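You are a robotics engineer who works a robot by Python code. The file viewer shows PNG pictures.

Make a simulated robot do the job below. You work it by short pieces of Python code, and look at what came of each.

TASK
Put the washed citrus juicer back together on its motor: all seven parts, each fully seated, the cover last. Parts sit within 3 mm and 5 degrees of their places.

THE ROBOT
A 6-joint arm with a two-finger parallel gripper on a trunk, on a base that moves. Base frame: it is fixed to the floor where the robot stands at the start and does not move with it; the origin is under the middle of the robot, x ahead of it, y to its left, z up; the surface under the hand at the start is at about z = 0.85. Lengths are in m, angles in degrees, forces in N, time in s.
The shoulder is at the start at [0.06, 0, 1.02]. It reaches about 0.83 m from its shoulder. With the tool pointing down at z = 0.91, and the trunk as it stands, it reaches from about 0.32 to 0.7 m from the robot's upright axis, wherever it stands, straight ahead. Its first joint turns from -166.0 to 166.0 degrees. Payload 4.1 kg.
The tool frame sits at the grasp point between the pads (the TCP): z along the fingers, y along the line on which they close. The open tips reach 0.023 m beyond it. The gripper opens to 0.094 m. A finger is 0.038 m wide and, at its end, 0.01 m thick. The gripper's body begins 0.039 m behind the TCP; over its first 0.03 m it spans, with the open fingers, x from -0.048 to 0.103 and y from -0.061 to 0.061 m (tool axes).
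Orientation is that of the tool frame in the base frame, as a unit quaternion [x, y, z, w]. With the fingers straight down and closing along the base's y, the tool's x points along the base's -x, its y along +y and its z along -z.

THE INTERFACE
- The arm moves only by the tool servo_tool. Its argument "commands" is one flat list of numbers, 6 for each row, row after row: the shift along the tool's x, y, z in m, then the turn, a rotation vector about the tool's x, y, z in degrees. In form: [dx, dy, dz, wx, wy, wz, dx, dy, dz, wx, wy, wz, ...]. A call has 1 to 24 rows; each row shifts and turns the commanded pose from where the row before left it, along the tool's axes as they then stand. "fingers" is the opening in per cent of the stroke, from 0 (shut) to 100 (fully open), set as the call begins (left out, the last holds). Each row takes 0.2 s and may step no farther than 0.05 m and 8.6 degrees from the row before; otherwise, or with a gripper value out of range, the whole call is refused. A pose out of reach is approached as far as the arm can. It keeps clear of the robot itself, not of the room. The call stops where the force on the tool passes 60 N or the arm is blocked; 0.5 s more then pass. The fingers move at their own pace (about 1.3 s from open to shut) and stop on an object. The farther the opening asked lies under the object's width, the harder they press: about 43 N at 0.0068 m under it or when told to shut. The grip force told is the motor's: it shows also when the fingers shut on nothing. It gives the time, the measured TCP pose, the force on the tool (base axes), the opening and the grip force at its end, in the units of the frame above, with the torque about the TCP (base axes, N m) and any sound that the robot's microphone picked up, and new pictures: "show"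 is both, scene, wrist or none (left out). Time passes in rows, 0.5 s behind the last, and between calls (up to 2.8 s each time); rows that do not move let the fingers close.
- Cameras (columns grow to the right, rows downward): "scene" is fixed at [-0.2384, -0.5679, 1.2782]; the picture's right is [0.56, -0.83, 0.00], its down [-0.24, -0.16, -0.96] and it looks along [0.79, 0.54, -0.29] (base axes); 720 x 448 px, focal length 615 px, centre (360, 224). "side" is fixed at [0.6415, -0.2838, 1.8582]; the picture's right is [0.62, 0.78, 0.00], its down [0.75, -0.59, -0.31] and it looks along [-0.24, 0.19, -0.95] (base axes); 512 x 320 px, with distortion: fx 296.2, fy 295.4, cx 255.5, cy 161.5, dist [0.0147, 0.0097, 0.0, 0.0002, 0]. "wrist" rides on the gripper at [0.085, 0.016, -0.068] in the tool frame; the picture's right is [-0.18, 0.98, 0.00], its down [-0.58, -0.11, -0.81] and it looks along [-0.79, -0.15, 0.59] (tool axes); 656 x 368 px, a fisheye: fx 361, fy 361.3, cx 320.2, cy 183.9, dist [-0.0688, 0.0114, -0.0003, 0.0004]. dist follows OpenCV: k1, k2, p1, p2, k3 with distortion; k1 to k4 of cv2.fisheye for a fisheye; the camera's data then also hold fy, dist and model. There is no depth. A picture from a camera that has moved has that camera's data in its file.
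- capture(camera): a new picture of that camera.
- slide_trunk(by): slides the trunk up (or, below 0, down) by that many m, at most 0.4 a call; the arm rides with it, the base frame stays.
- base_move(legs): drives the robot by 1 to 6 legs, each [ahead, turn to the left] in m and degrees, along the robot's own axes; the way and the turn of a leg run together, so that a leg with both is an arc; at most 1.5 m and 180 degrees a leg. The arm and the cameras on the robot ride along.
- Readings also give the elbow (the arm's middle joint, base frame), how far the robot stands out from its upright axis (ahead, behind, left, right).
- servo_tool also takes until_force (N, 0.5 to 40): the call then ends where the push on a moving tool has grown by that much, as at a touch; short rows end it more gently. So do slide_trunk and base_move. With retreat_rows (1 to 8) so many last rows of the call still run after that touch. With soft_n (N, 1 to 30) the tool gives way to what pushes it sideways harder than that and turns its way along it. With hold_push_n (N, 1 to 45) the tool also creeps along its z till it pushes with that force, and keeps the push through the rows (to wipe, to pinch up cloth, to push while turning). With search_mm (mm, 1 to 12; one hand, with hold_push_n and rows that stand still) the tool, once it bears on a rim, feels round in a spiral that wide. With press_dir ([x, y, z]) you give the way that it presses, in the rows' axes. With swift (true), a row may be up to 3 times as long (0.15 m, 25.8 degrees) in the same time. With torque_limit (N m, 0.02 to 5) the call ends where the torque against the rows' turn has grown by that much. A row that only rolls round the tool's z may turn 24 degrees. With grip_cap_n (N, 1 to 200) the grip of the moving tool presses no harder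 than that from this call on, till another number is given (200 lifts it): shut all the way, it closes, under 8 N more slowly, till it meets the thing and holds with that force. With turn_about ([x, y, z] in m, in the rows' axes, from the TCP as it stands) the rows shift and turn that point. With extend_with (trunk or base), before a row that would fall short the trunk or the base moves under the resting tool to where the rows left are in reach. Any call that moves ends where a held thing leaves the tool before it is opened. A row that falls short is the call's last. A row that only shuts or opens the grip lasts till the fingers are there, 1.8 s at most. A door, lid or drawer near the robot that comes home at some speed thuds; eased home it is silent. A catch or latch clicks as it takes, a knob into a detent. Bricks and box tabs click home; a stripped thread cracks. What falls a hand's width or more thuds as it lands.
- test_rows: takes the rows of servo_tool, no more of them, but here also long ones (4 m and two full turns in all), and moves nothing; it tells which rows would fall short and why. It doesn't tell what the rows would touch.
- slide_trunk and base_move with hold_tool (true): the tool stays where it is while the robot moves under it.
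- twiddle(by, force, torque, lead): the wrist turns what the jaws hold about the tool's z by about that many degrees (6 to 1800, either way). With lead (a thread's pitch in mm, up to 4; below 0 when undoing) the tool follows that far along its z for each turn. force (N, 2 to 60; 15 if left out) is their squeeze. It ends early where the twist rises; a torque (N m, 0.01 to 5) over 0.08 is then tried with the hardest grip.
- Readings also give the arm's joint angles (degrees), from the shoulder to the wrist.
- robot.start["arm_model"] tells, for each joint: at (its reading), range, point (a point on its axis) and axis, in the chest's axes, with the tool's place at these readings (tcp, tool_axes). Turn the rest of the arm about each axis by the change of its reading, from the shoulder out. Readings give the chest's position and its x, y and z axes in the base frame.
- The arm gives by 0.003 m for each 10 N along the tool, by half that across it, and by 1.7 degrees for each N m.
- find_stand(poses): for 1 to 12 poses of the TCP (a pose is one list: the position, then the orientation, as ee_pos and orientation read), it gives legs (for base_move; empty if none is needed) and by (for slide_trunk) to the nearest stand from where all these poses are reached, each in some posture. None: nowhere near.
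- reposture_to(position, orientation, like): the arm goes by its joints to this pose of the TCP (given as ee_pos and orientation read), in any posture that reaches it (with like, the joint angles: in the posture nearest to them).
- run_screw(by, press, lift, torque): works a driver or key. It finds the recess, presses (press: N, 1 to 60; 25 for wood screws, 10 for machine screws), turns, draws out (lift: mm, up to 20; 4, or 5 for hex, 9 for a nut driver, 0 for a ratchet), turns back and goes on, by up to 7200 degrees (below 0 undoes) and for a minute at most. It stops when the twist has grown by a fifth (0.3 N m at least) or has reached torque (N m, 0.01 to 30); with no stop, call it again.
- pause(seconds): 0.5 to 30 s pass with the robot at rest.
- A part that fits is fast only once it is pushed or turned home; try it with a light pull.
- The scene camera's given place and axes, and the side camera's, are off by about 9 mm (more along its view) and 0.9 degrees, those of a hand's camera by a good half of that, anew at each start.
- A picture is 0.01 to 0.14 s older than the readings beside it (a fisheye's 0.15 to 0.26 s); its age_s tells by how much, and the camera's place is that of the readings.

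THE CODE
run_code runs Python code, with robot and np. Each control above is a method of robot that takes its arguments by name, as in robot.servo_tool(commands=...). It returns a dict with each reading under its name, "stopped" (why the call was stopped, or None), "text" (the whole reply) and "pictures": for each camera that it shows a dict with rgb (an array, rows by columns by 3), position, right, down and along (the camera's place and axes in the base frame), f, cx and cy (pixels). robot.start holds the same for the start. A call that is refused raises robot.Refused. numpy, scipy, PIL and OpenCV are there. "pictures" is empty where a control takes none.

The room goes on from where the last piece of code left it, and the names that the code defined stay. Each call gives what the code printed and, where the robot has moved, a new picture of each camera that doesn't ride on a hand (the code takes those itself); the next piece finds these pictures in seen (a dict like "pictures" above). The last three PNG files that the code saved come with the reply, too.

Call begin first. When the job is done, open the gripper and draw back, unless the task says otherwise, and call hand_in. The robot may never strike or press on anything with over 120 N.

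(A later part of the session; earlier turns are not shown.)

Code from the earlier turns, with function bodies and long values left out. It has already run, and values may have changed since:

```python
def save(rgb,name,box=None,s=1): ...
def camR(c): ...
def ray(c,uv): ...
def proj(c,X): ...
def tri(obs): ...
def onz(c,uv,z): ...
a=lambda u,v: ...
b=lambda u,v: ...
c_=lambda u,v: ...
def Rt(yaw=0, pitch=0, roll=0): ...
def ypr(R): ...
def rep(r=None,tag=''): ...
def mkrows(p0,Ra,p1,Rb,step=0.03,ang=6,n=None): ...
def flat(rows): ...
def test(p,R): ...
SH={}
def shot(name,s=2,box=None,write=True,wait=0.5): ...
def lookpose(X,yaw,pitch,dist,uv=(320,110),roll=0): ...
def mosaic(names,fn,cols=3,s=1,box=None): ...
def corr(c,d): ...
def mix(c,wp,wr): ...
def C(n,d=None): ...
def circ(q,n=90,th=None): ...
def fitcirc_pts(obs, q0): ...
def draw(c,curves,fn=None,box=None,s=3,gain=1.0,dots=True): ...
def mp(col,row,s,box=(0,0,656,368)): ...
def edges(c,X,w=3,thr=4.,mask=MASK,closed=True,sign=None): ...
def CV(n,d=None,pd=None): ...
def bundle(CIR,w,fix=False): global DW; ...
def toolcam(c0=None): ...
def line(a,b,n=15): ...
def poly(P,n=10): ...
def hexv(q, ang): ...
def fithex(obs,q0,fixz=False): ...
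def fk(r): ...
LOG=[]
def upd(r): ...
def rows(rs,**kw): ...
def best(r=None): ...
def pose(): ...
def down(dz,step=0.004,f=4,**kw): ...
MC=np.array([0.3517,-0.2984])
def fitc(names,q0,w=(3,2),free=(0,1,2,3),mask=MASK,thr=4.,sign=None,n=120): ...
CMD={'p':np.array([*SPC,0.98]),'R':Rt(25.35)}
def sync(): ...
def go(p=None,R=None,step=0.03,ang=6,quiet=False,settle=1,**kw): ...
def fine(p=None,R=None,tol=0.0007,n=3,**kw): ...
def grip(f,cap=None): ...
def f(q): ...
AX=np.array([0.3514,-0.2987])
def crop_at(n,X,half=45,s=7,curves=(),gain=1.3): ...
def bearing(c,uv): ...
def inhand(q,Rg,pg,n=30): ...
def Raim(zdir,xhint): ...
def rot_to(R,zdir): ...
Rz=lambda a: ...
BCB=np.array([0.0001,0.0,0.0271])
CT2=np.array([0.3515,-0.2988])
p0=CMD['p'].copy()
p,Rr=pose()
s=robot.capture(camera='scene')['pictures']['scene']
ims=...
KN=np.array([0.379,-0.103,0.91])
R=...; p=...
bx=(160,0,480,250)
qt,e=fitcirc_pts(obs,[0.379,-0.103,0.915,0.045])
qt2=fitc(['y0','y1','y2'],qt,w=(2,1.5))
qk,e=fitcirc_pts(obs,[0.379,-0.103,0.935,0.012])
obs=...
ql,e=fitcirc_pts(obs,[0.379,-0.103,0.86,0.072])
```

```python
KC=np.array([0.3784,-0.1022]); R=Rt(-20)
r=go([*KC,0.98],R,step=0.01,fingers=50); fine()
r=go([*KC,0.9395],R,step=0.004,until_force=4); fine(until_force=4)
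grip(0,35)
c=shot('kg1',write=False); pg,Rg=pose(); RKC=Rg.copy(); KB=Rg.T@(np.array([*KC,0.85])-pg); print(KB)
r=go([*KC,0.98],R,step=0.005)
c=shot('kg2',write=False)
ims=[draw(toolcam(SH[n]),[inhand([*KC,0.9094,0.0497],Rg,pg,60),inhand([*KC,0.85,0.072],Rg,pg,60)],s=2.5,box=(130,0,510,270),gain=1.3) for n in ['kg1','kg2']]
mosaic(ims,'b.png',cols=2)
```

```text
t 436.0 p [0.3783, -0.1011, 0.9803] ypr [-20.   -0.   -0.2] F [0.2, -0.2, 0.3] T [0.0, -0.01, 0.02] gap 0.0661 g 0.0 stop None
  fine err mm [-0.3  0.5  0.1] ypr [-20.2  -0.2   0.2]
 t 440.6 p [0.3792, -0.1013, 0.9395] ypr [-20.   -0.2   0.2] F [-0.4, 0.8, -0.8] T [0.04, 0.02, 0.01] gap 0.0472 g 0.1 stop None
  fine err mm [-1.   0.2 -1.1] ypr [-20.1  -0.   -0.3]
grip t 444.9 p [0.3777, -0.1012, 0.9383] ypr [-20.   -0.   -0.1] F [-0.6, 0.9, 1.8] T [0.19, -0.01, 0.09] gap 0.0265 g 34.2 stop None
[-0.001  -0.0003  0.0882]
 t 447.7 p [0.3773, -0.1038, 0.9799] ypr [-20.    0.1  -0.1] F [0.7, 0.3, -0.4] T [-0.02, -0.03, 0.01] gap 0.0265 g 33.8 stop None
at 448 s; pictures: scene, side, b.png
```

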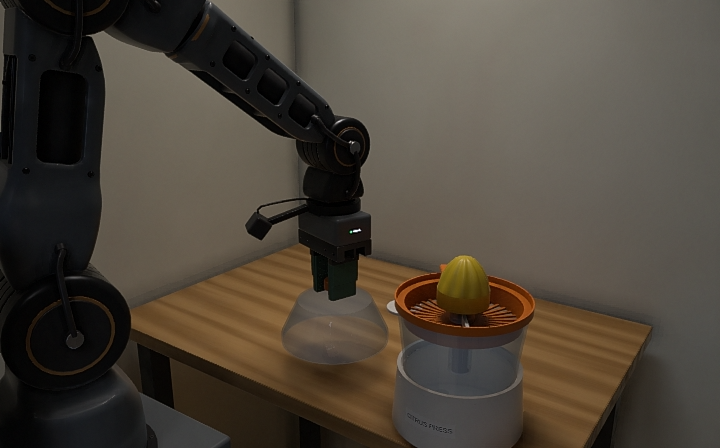

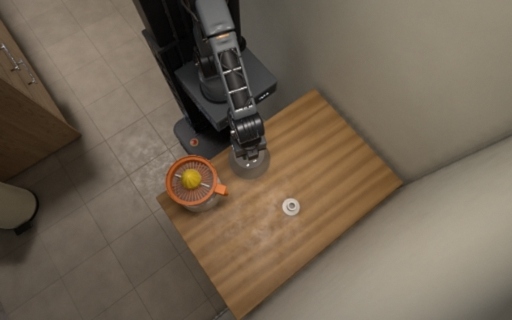

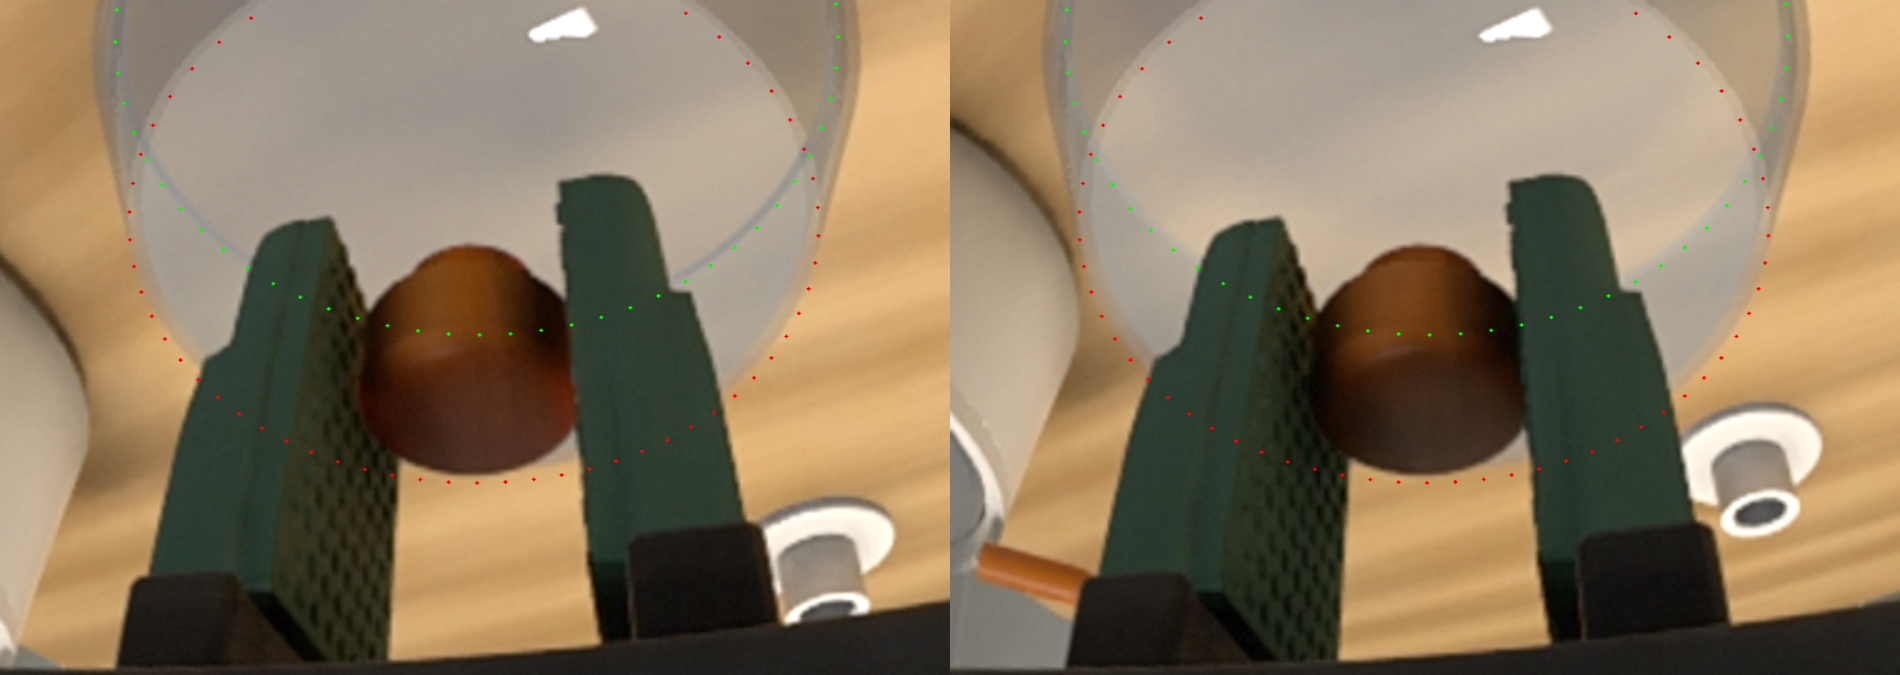

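```python
KB=np.array([-0.0003,-0.0003,0.0882]); R=RKC; LC=np.array([0.352,-0.2994])
r=go([*KC,1.175],R,step=0.02)
r=go(np.array([*LC,1.085])-R@KB,R,step=0.015)
r=go(np.array([*LC,1.05])-R@KB,R,step=0.006); fine()
r=go(np.array([*LC,1.014])-R@KB,R,step=0.004,until_force=3); fine(until_force=3)
c=shot('kg3',write=False); cc=CV('kg3'); p,Rr=pose(); b_=p+Rr@KB; print(b_)
draw(cc,[circ([*LC,1.0083,0.0765],60),circ([*b_,0.072],60)],'a.png',s=4,box=(130,0,510,220),gain=1.2)
s=robot.capture(camera='scene')['pictures']['scene']; save(s['rgb'],'b.png',(385,205,545,365),6)
```

```text
t 450.7 p [0.3789, -0.1012, 1.1746] ypr [-20.    0.1  -0.1] F [0.4, 0.8, -1.3] T [0.01, -0.02, 0.03] gap 0.0265 g 33.6 stop None
 t 453.9 p [0.3523, -0.2967, 1.1715] ypr [-20.   -0.   -0.1] F [0.1, 0.3, -1.4] T [-0.01, 0.02, 0.03] gap 0.0265 g 34.2 stop None
 t 455.6 p [0.3512, -0.2969, 1.1367] ypr [-20.   -0.   -0.1] F [0.1, 0.2, -0.3] T [0.03, -0.01, -0.03] gap 0.0265 g 34.1 stop None
  fine err mm [-0.7 -0.7  0.7] ypr [-20.1  -0.   -0.2]
 t 460.1 p [0.3515, -0.2995, 1.1038] ypr [-20.    0.1  -0.1] F [-0.5, 0.2, -1.9] T [0.02, 0.0, -0.02] gap 0.0265 g 34.3 stop None
  fine err mm [ 0.1 -1.2  0.4] ypr [-20.   -0.   -0.2]
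[ 0.3521 -0.3006  1.0144]
at 463 s; pictures: scene, side, a.png, b.png
```

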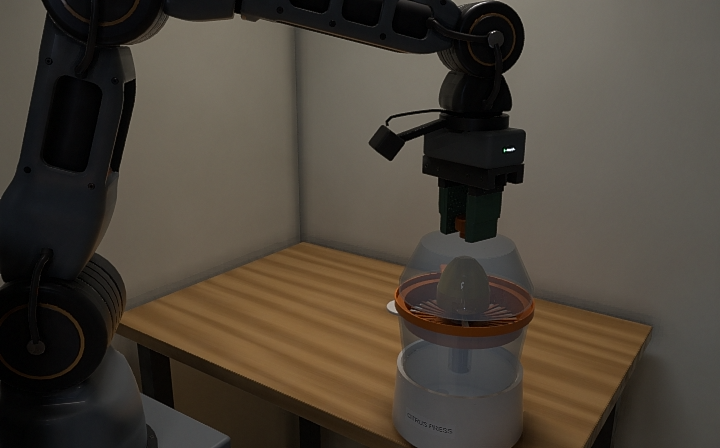

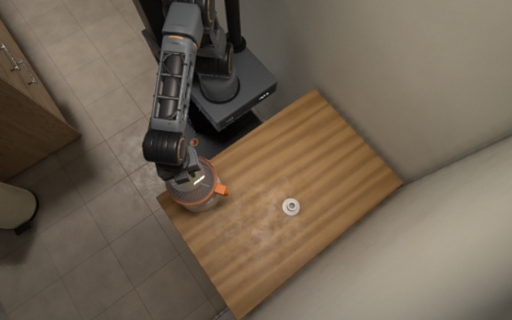

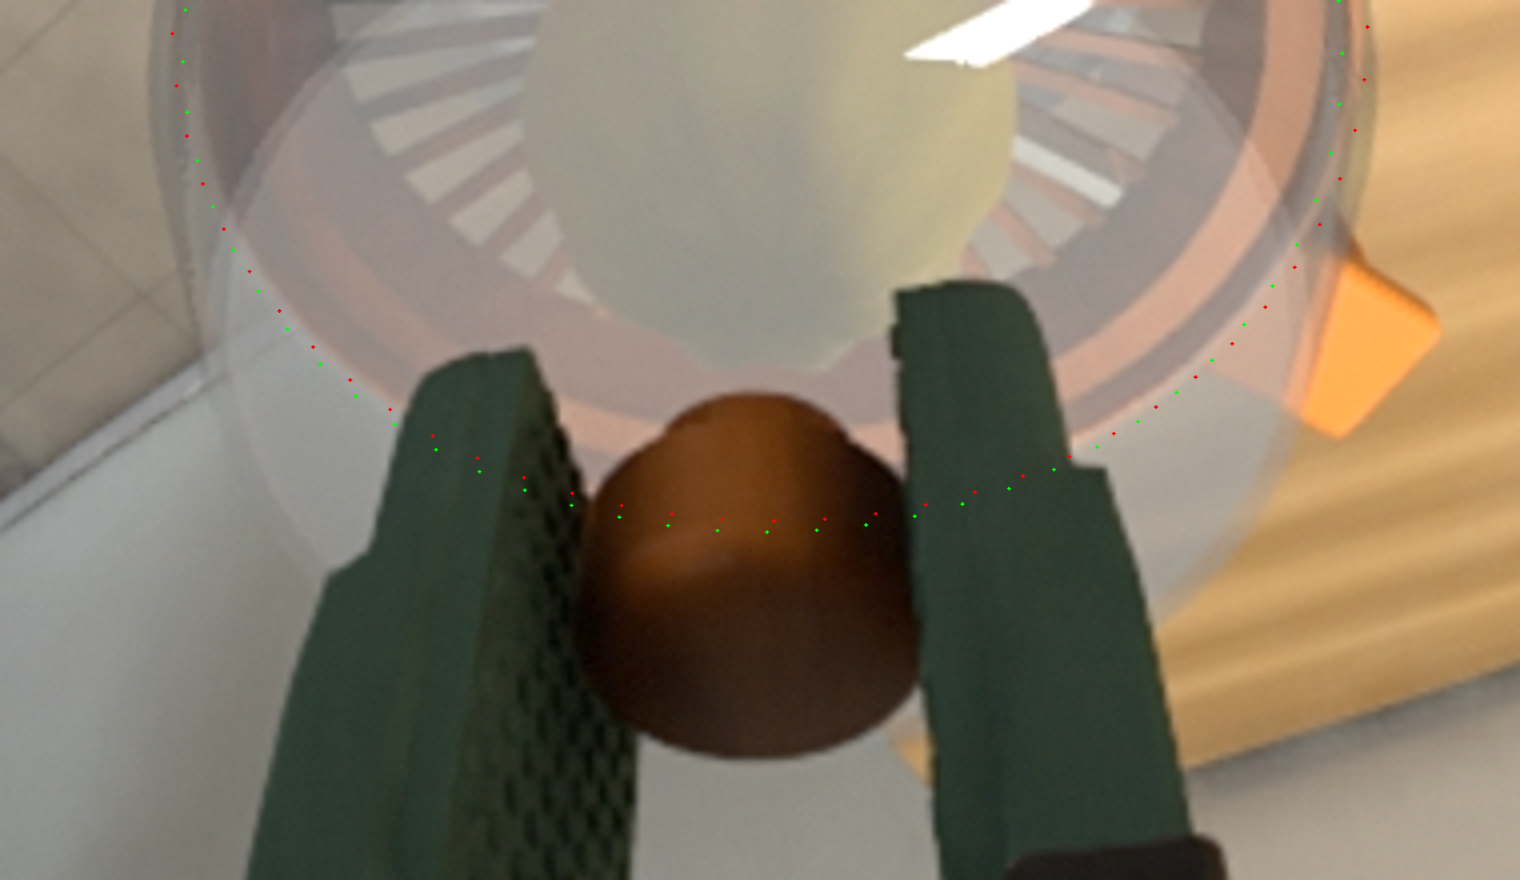

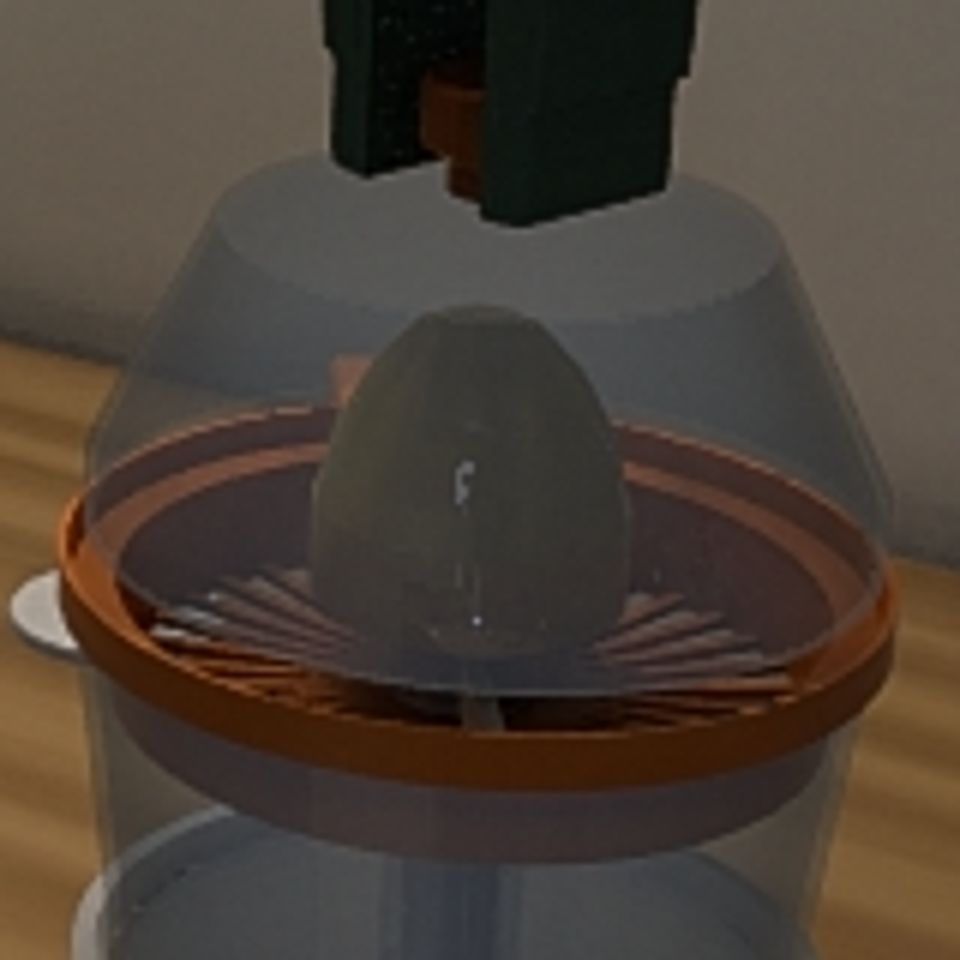

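```python
LC=np.array([0.352,-0.2991])
fine(np.array([*LC,1.012])-R@KB,R,until_force=3,n=4,tol=0.0008)
r=go(np.array([*LC,0.997])-R@KB,R,step=0.001,until_force=4)
c=shot('kg4',write=False); rep(); cc=CV('kg4'); p,Rr=pose(); b_=p+Rr@KB; print(b_)
draw(cc,[],'a.png',s=4,box=(130,0,510,220),gain=1.2)
s=robot.capture(camera='scene')['pictures']['scene']; save(s['rgb'],'b.png',(385,205,545,365),6)
```

```text
fine err mm [-0.6  0.4 -0.4] ypr [-20.1   0.   -0.1]
 t 469.6 p [0.351, -0.2995, 1.0899] ypr [-20.   -0.   -0.1] F [0.3, 0.4, 0.7] T [-0.07, 0.03, 0.01] gap 0.0265 g 33.7 stop stopped in row 15: the force on the tool changed by as much as was asked; the commanded pose now lies on the row's line, as far along as the tool got
 t 470.1 p [0.351, -0.2995, 1.0899] ypr [-20.   -0.   -0.1] F [0.5, 0.2, 0.4] T [0.01, 0.04, -0.01] gap 0.0265 g 34.7 stop None
[ 0.3513 -0.2996  1.0016]
at 470 s; pictures: scene, side, a.png, b.png
```

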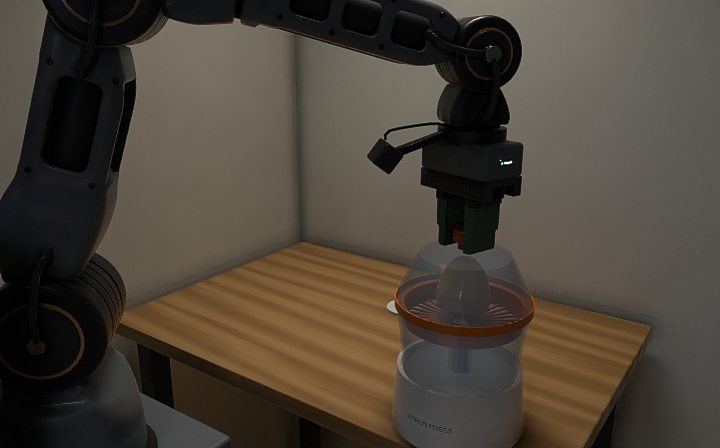

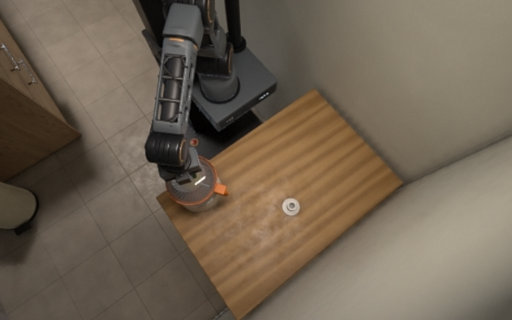

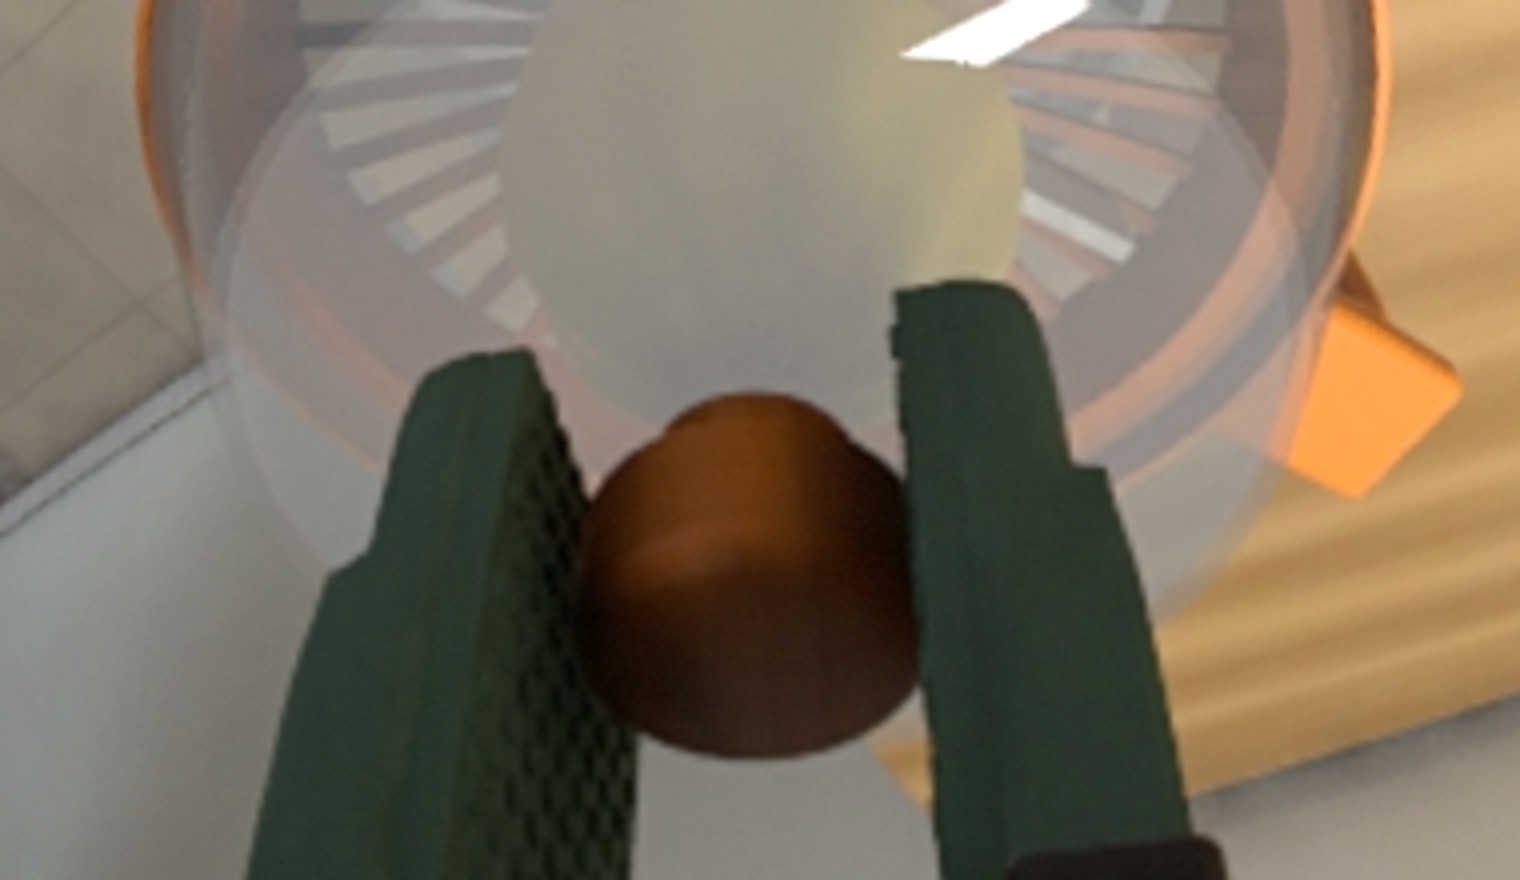

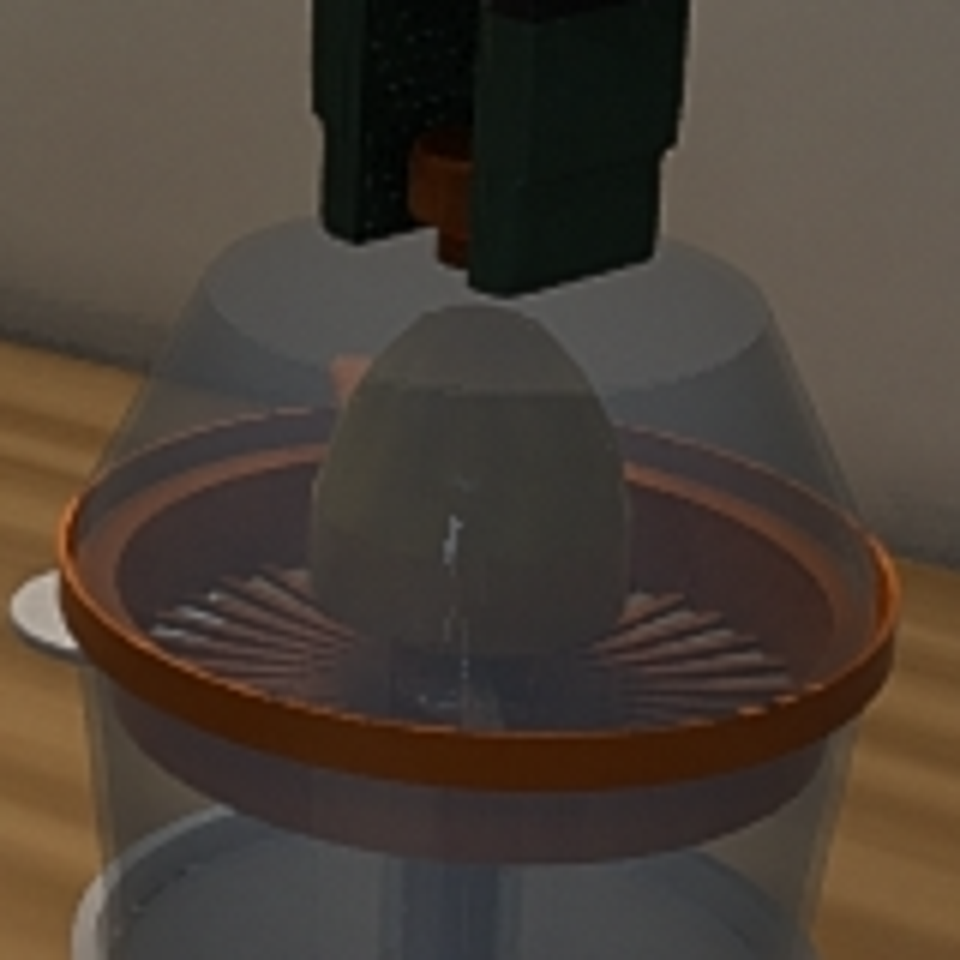

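```python
p0=CMD['p'].copy()
r=go(p0+[0,0,-0.005],R,step=0.0005,until_force=8); p,Rr=pose(); print(p+Rr@KB)
grip(55)
r=go(CMD['p']+[0,0,0.06],step=0.008)
grip(100)
for n,(yaw,pitch,d) in {'z0':(-20,15,0.23),'z1':(-100,10,0.23),'z2':(50,10,0.23)}.items():
    p,R=lookpose([*MC,1.045],yaw,pitch,d); print(p); r=go(p,R,ang=8); shot(n,write=False)
Z=['z0','z1','z2']
print('cover top',fitc(Z,[*LC,1.0606,0.0497],w=(3,1.5)))
print('strainer rim',fitc(Z,[*LC,1.0083,0.0765],w=(2,1.5)))
mosaic([draw(CV(n),[circ([*LC,1.0606,0.0497],40)],s=3,box=(160,0,480,250),gain=1.2) for n in Z],'a.png',cols=2)
```

```text
t 472.0 p [0.3514, -0.2967, 1.0896] ypr [-20.   -0.   -0.2] F [0.1, 0.9, 0.5] T [-0.04, -0.02, 0.02] gap 0.0265 g 33.7 stop stopped in row 7: the force on the tool changed by as much as was asked; the commanded pose now lies on the row's line, as far along as the tool got
[ 0.3513 -0.2978  1.0012]
grip t 473.2 p [0.3511, -0.3, 1.0894] ypr [-20.   -0.   -0.2] F [0.6, -0.6, 0.7] T [0.0, -0.01, -0.02] gap 0.0513 g 0.0 stop None
 t 475.1 p [0.3523, -0.2976, 1.1499] ypr [-20.   -0.   -0.2] F [0.1, 0.5, 0.1] T [-0.02, 0.01, 0.01] gap 0.0513 g 0.0 stop None
grip t 476.8 p [0.3522, -0.2976, 1.1498] ypr [-20.   -0.   -0.2] F [0.5, -0.3, 0.1] T [0.03, -0.01, 0.06] gap 0.0944 g 0.1 stop None
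[ 0.3215 -0.2738  1.1617]
 t 477.7 p [0.3233, -0.2753, 1.163] ypr [-20.   15.    0.2] F [-0.2, 0.0, 0.0] T [0.04, 0.0, 0.01] gap 0.0944 g 0.0 stop None
[ 0.3724 -0.2546  1.158 ]
 t 481.1 p [0.3741, -0.2554, 1.1584] ypr [-99.9  10.   -0.1] F [0.2, 0.0, 0.4] T [0.01, 0.02, 0.01] gap 0.0944 g 0.1 stop None
[ 0.3119 -0.326   1.158 ]
 t 485.9 p [0.3139, -0.3275, 1.1587] ypr [50.  10.   0.1] F [0.3, 0.5, 0.2] T [0.02, -0.02, 0.03] gap 0.0944 g 0.0 stop None
cover top (array([ 0.3524, -0.2992,  1.059 ,  0.05  ]), 0.24, 242)
strainer rim (array([ 0.3522, -0.2992,  1.0086,  0.0763]), 0.22, 145)
at 486 s; pictures: scene, side, a.png
```

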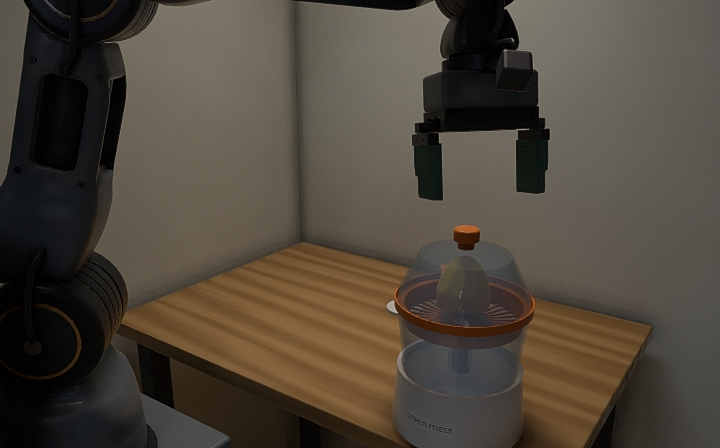

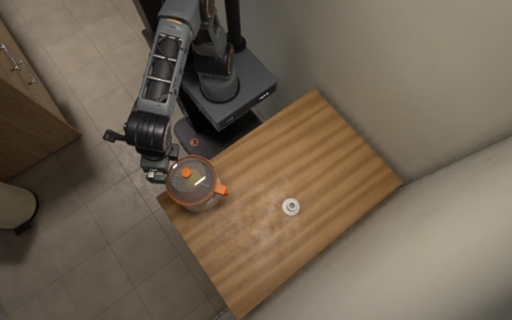

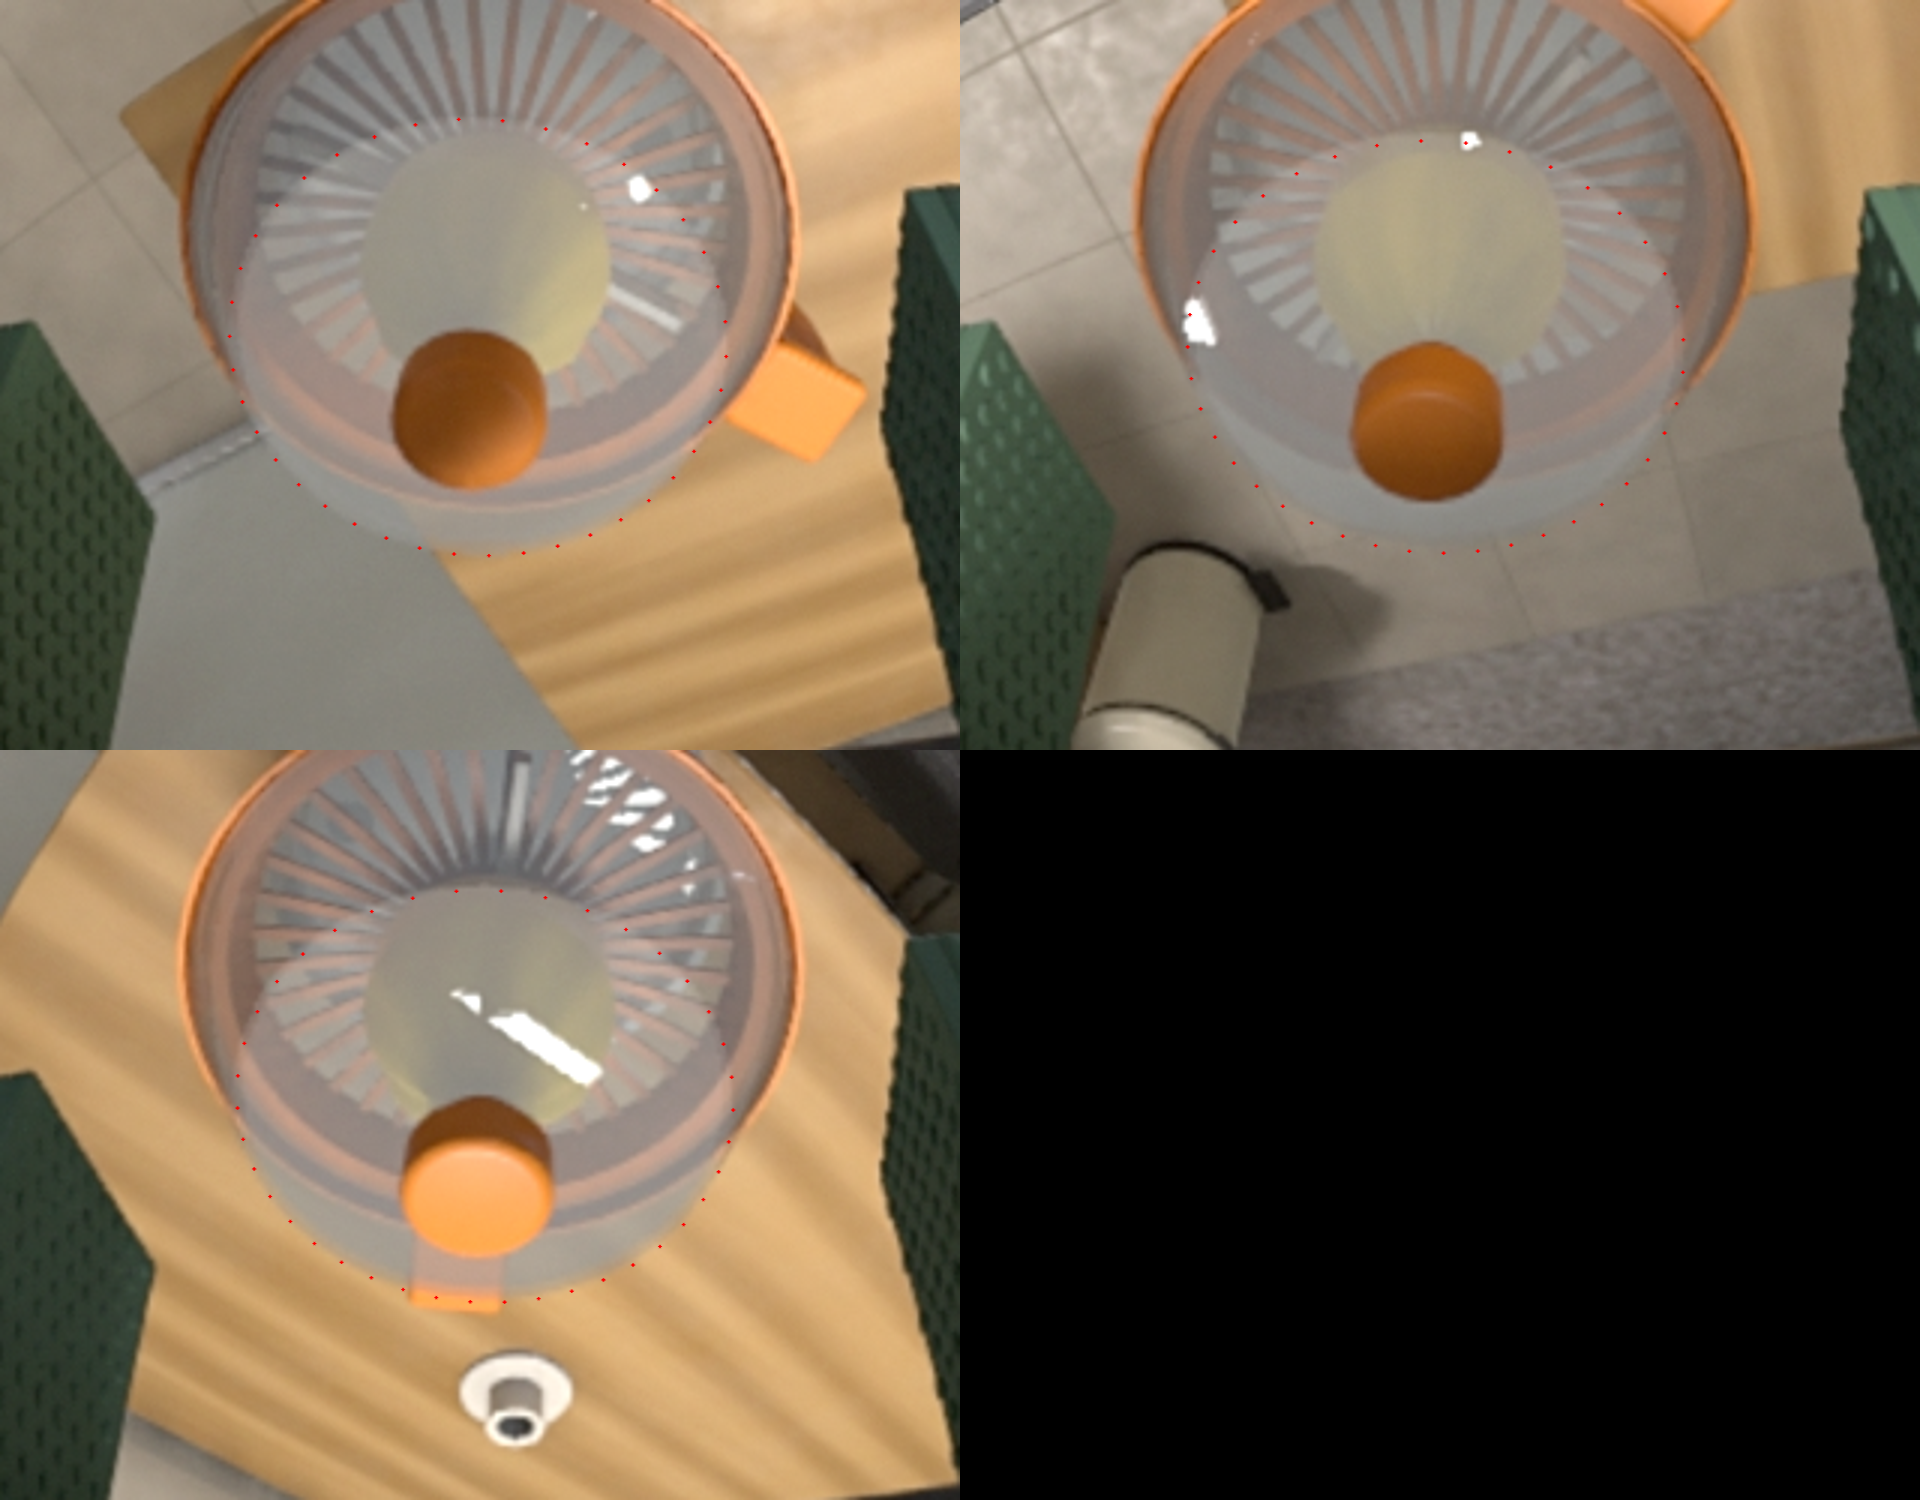

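```python
r=go([0.34,-0.28,1.21],Rt(20,0),ang=8)
r=go([0.42,0.0,1.18],Rt(0,0))
r=upd(robot.pause(seconds=3)); rep()
s=robot.capture(camera='scene')['pictures']['scene']; save(s['rgb'],'a.png',(360,205,570,448),4.5)
print([l for x in LOG for l in x['text'].split('\n') if 'heard' in l], max(np.linalg.norm(x['ft_force']) for x in LOG))
```

```text
t 487.7 p [0.3407, -0.2812, 1.2089] ypr [19.9  0.3  0.3] F [0.2, -0.6, -1.1] T [0.0, -0.01, -0.02] gap 0.0944 g 0.1 stop None
 t 490.3 p [0.4215, -0.0041, 1.1798] ypr [0.1 0.1 0. ] F [-0.2, -0.1, -0.1] T [0.0, 0.0, 0.01] gap 0.0944 g 0.1 stop None
 t 493.3 p [0.4214, -0.0042, 1.1798] ypr [0.1 0.1 0.1] F [0.7, -0.4, 0.6] T [-0.01, 0.02, 0.0] gap 0.0944 g 0.1 stop None
['heard: snap'] 2.692582403567252
at 493 s; pictures: scene, side, a.png
```

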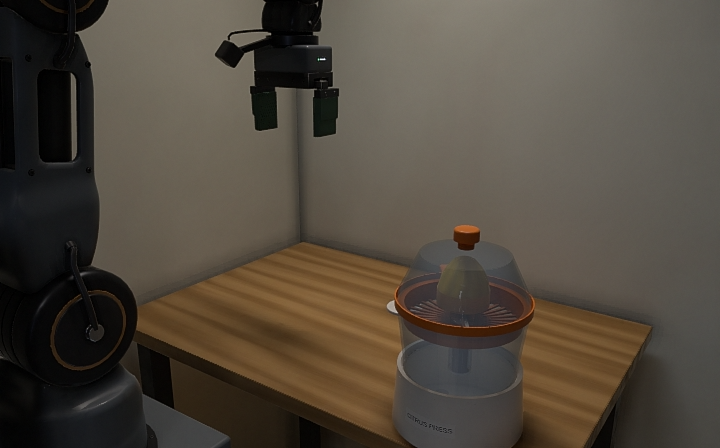

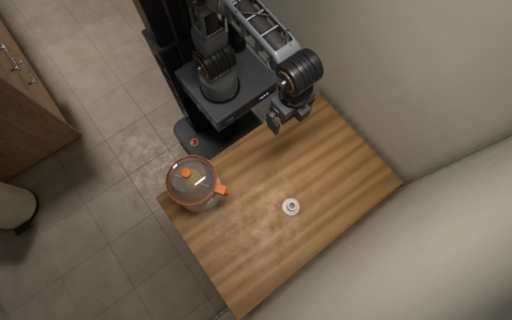

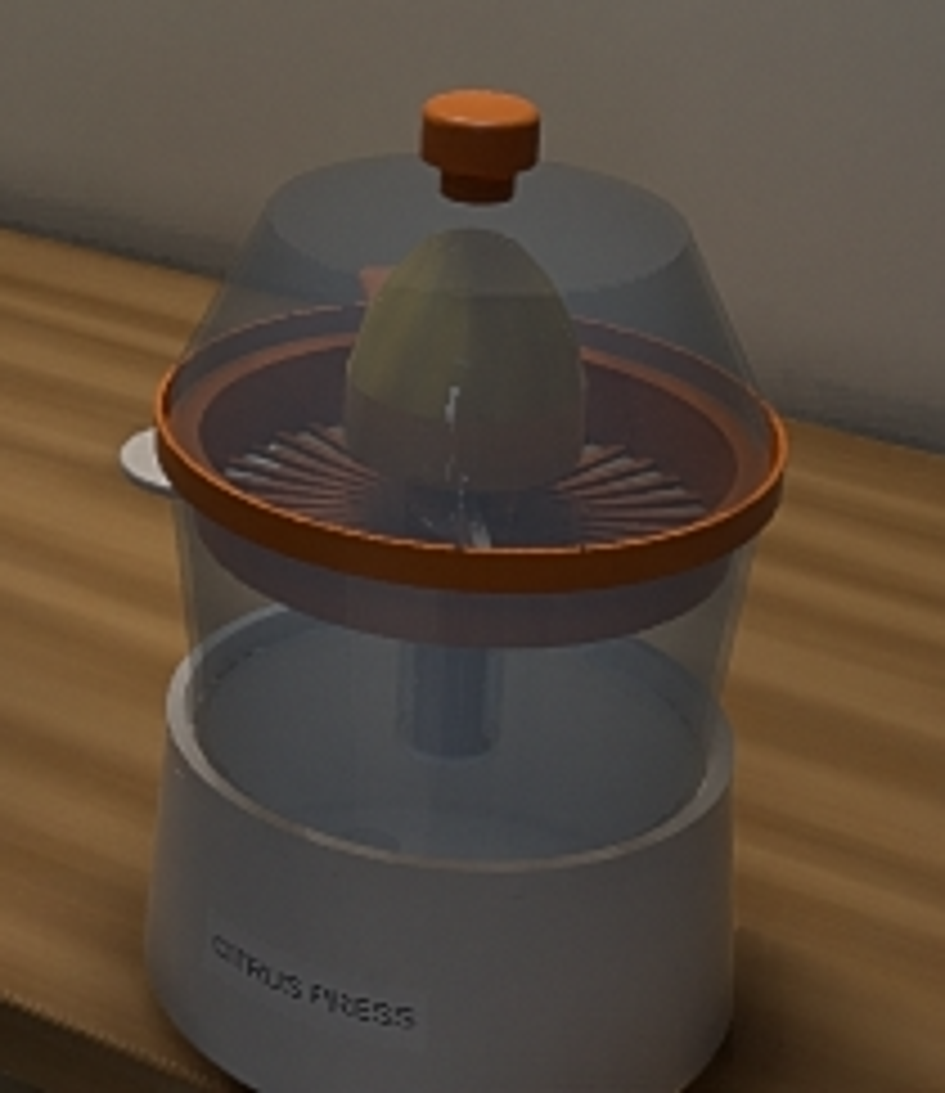

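Request:
hand_in()

```text
Handed in.
```

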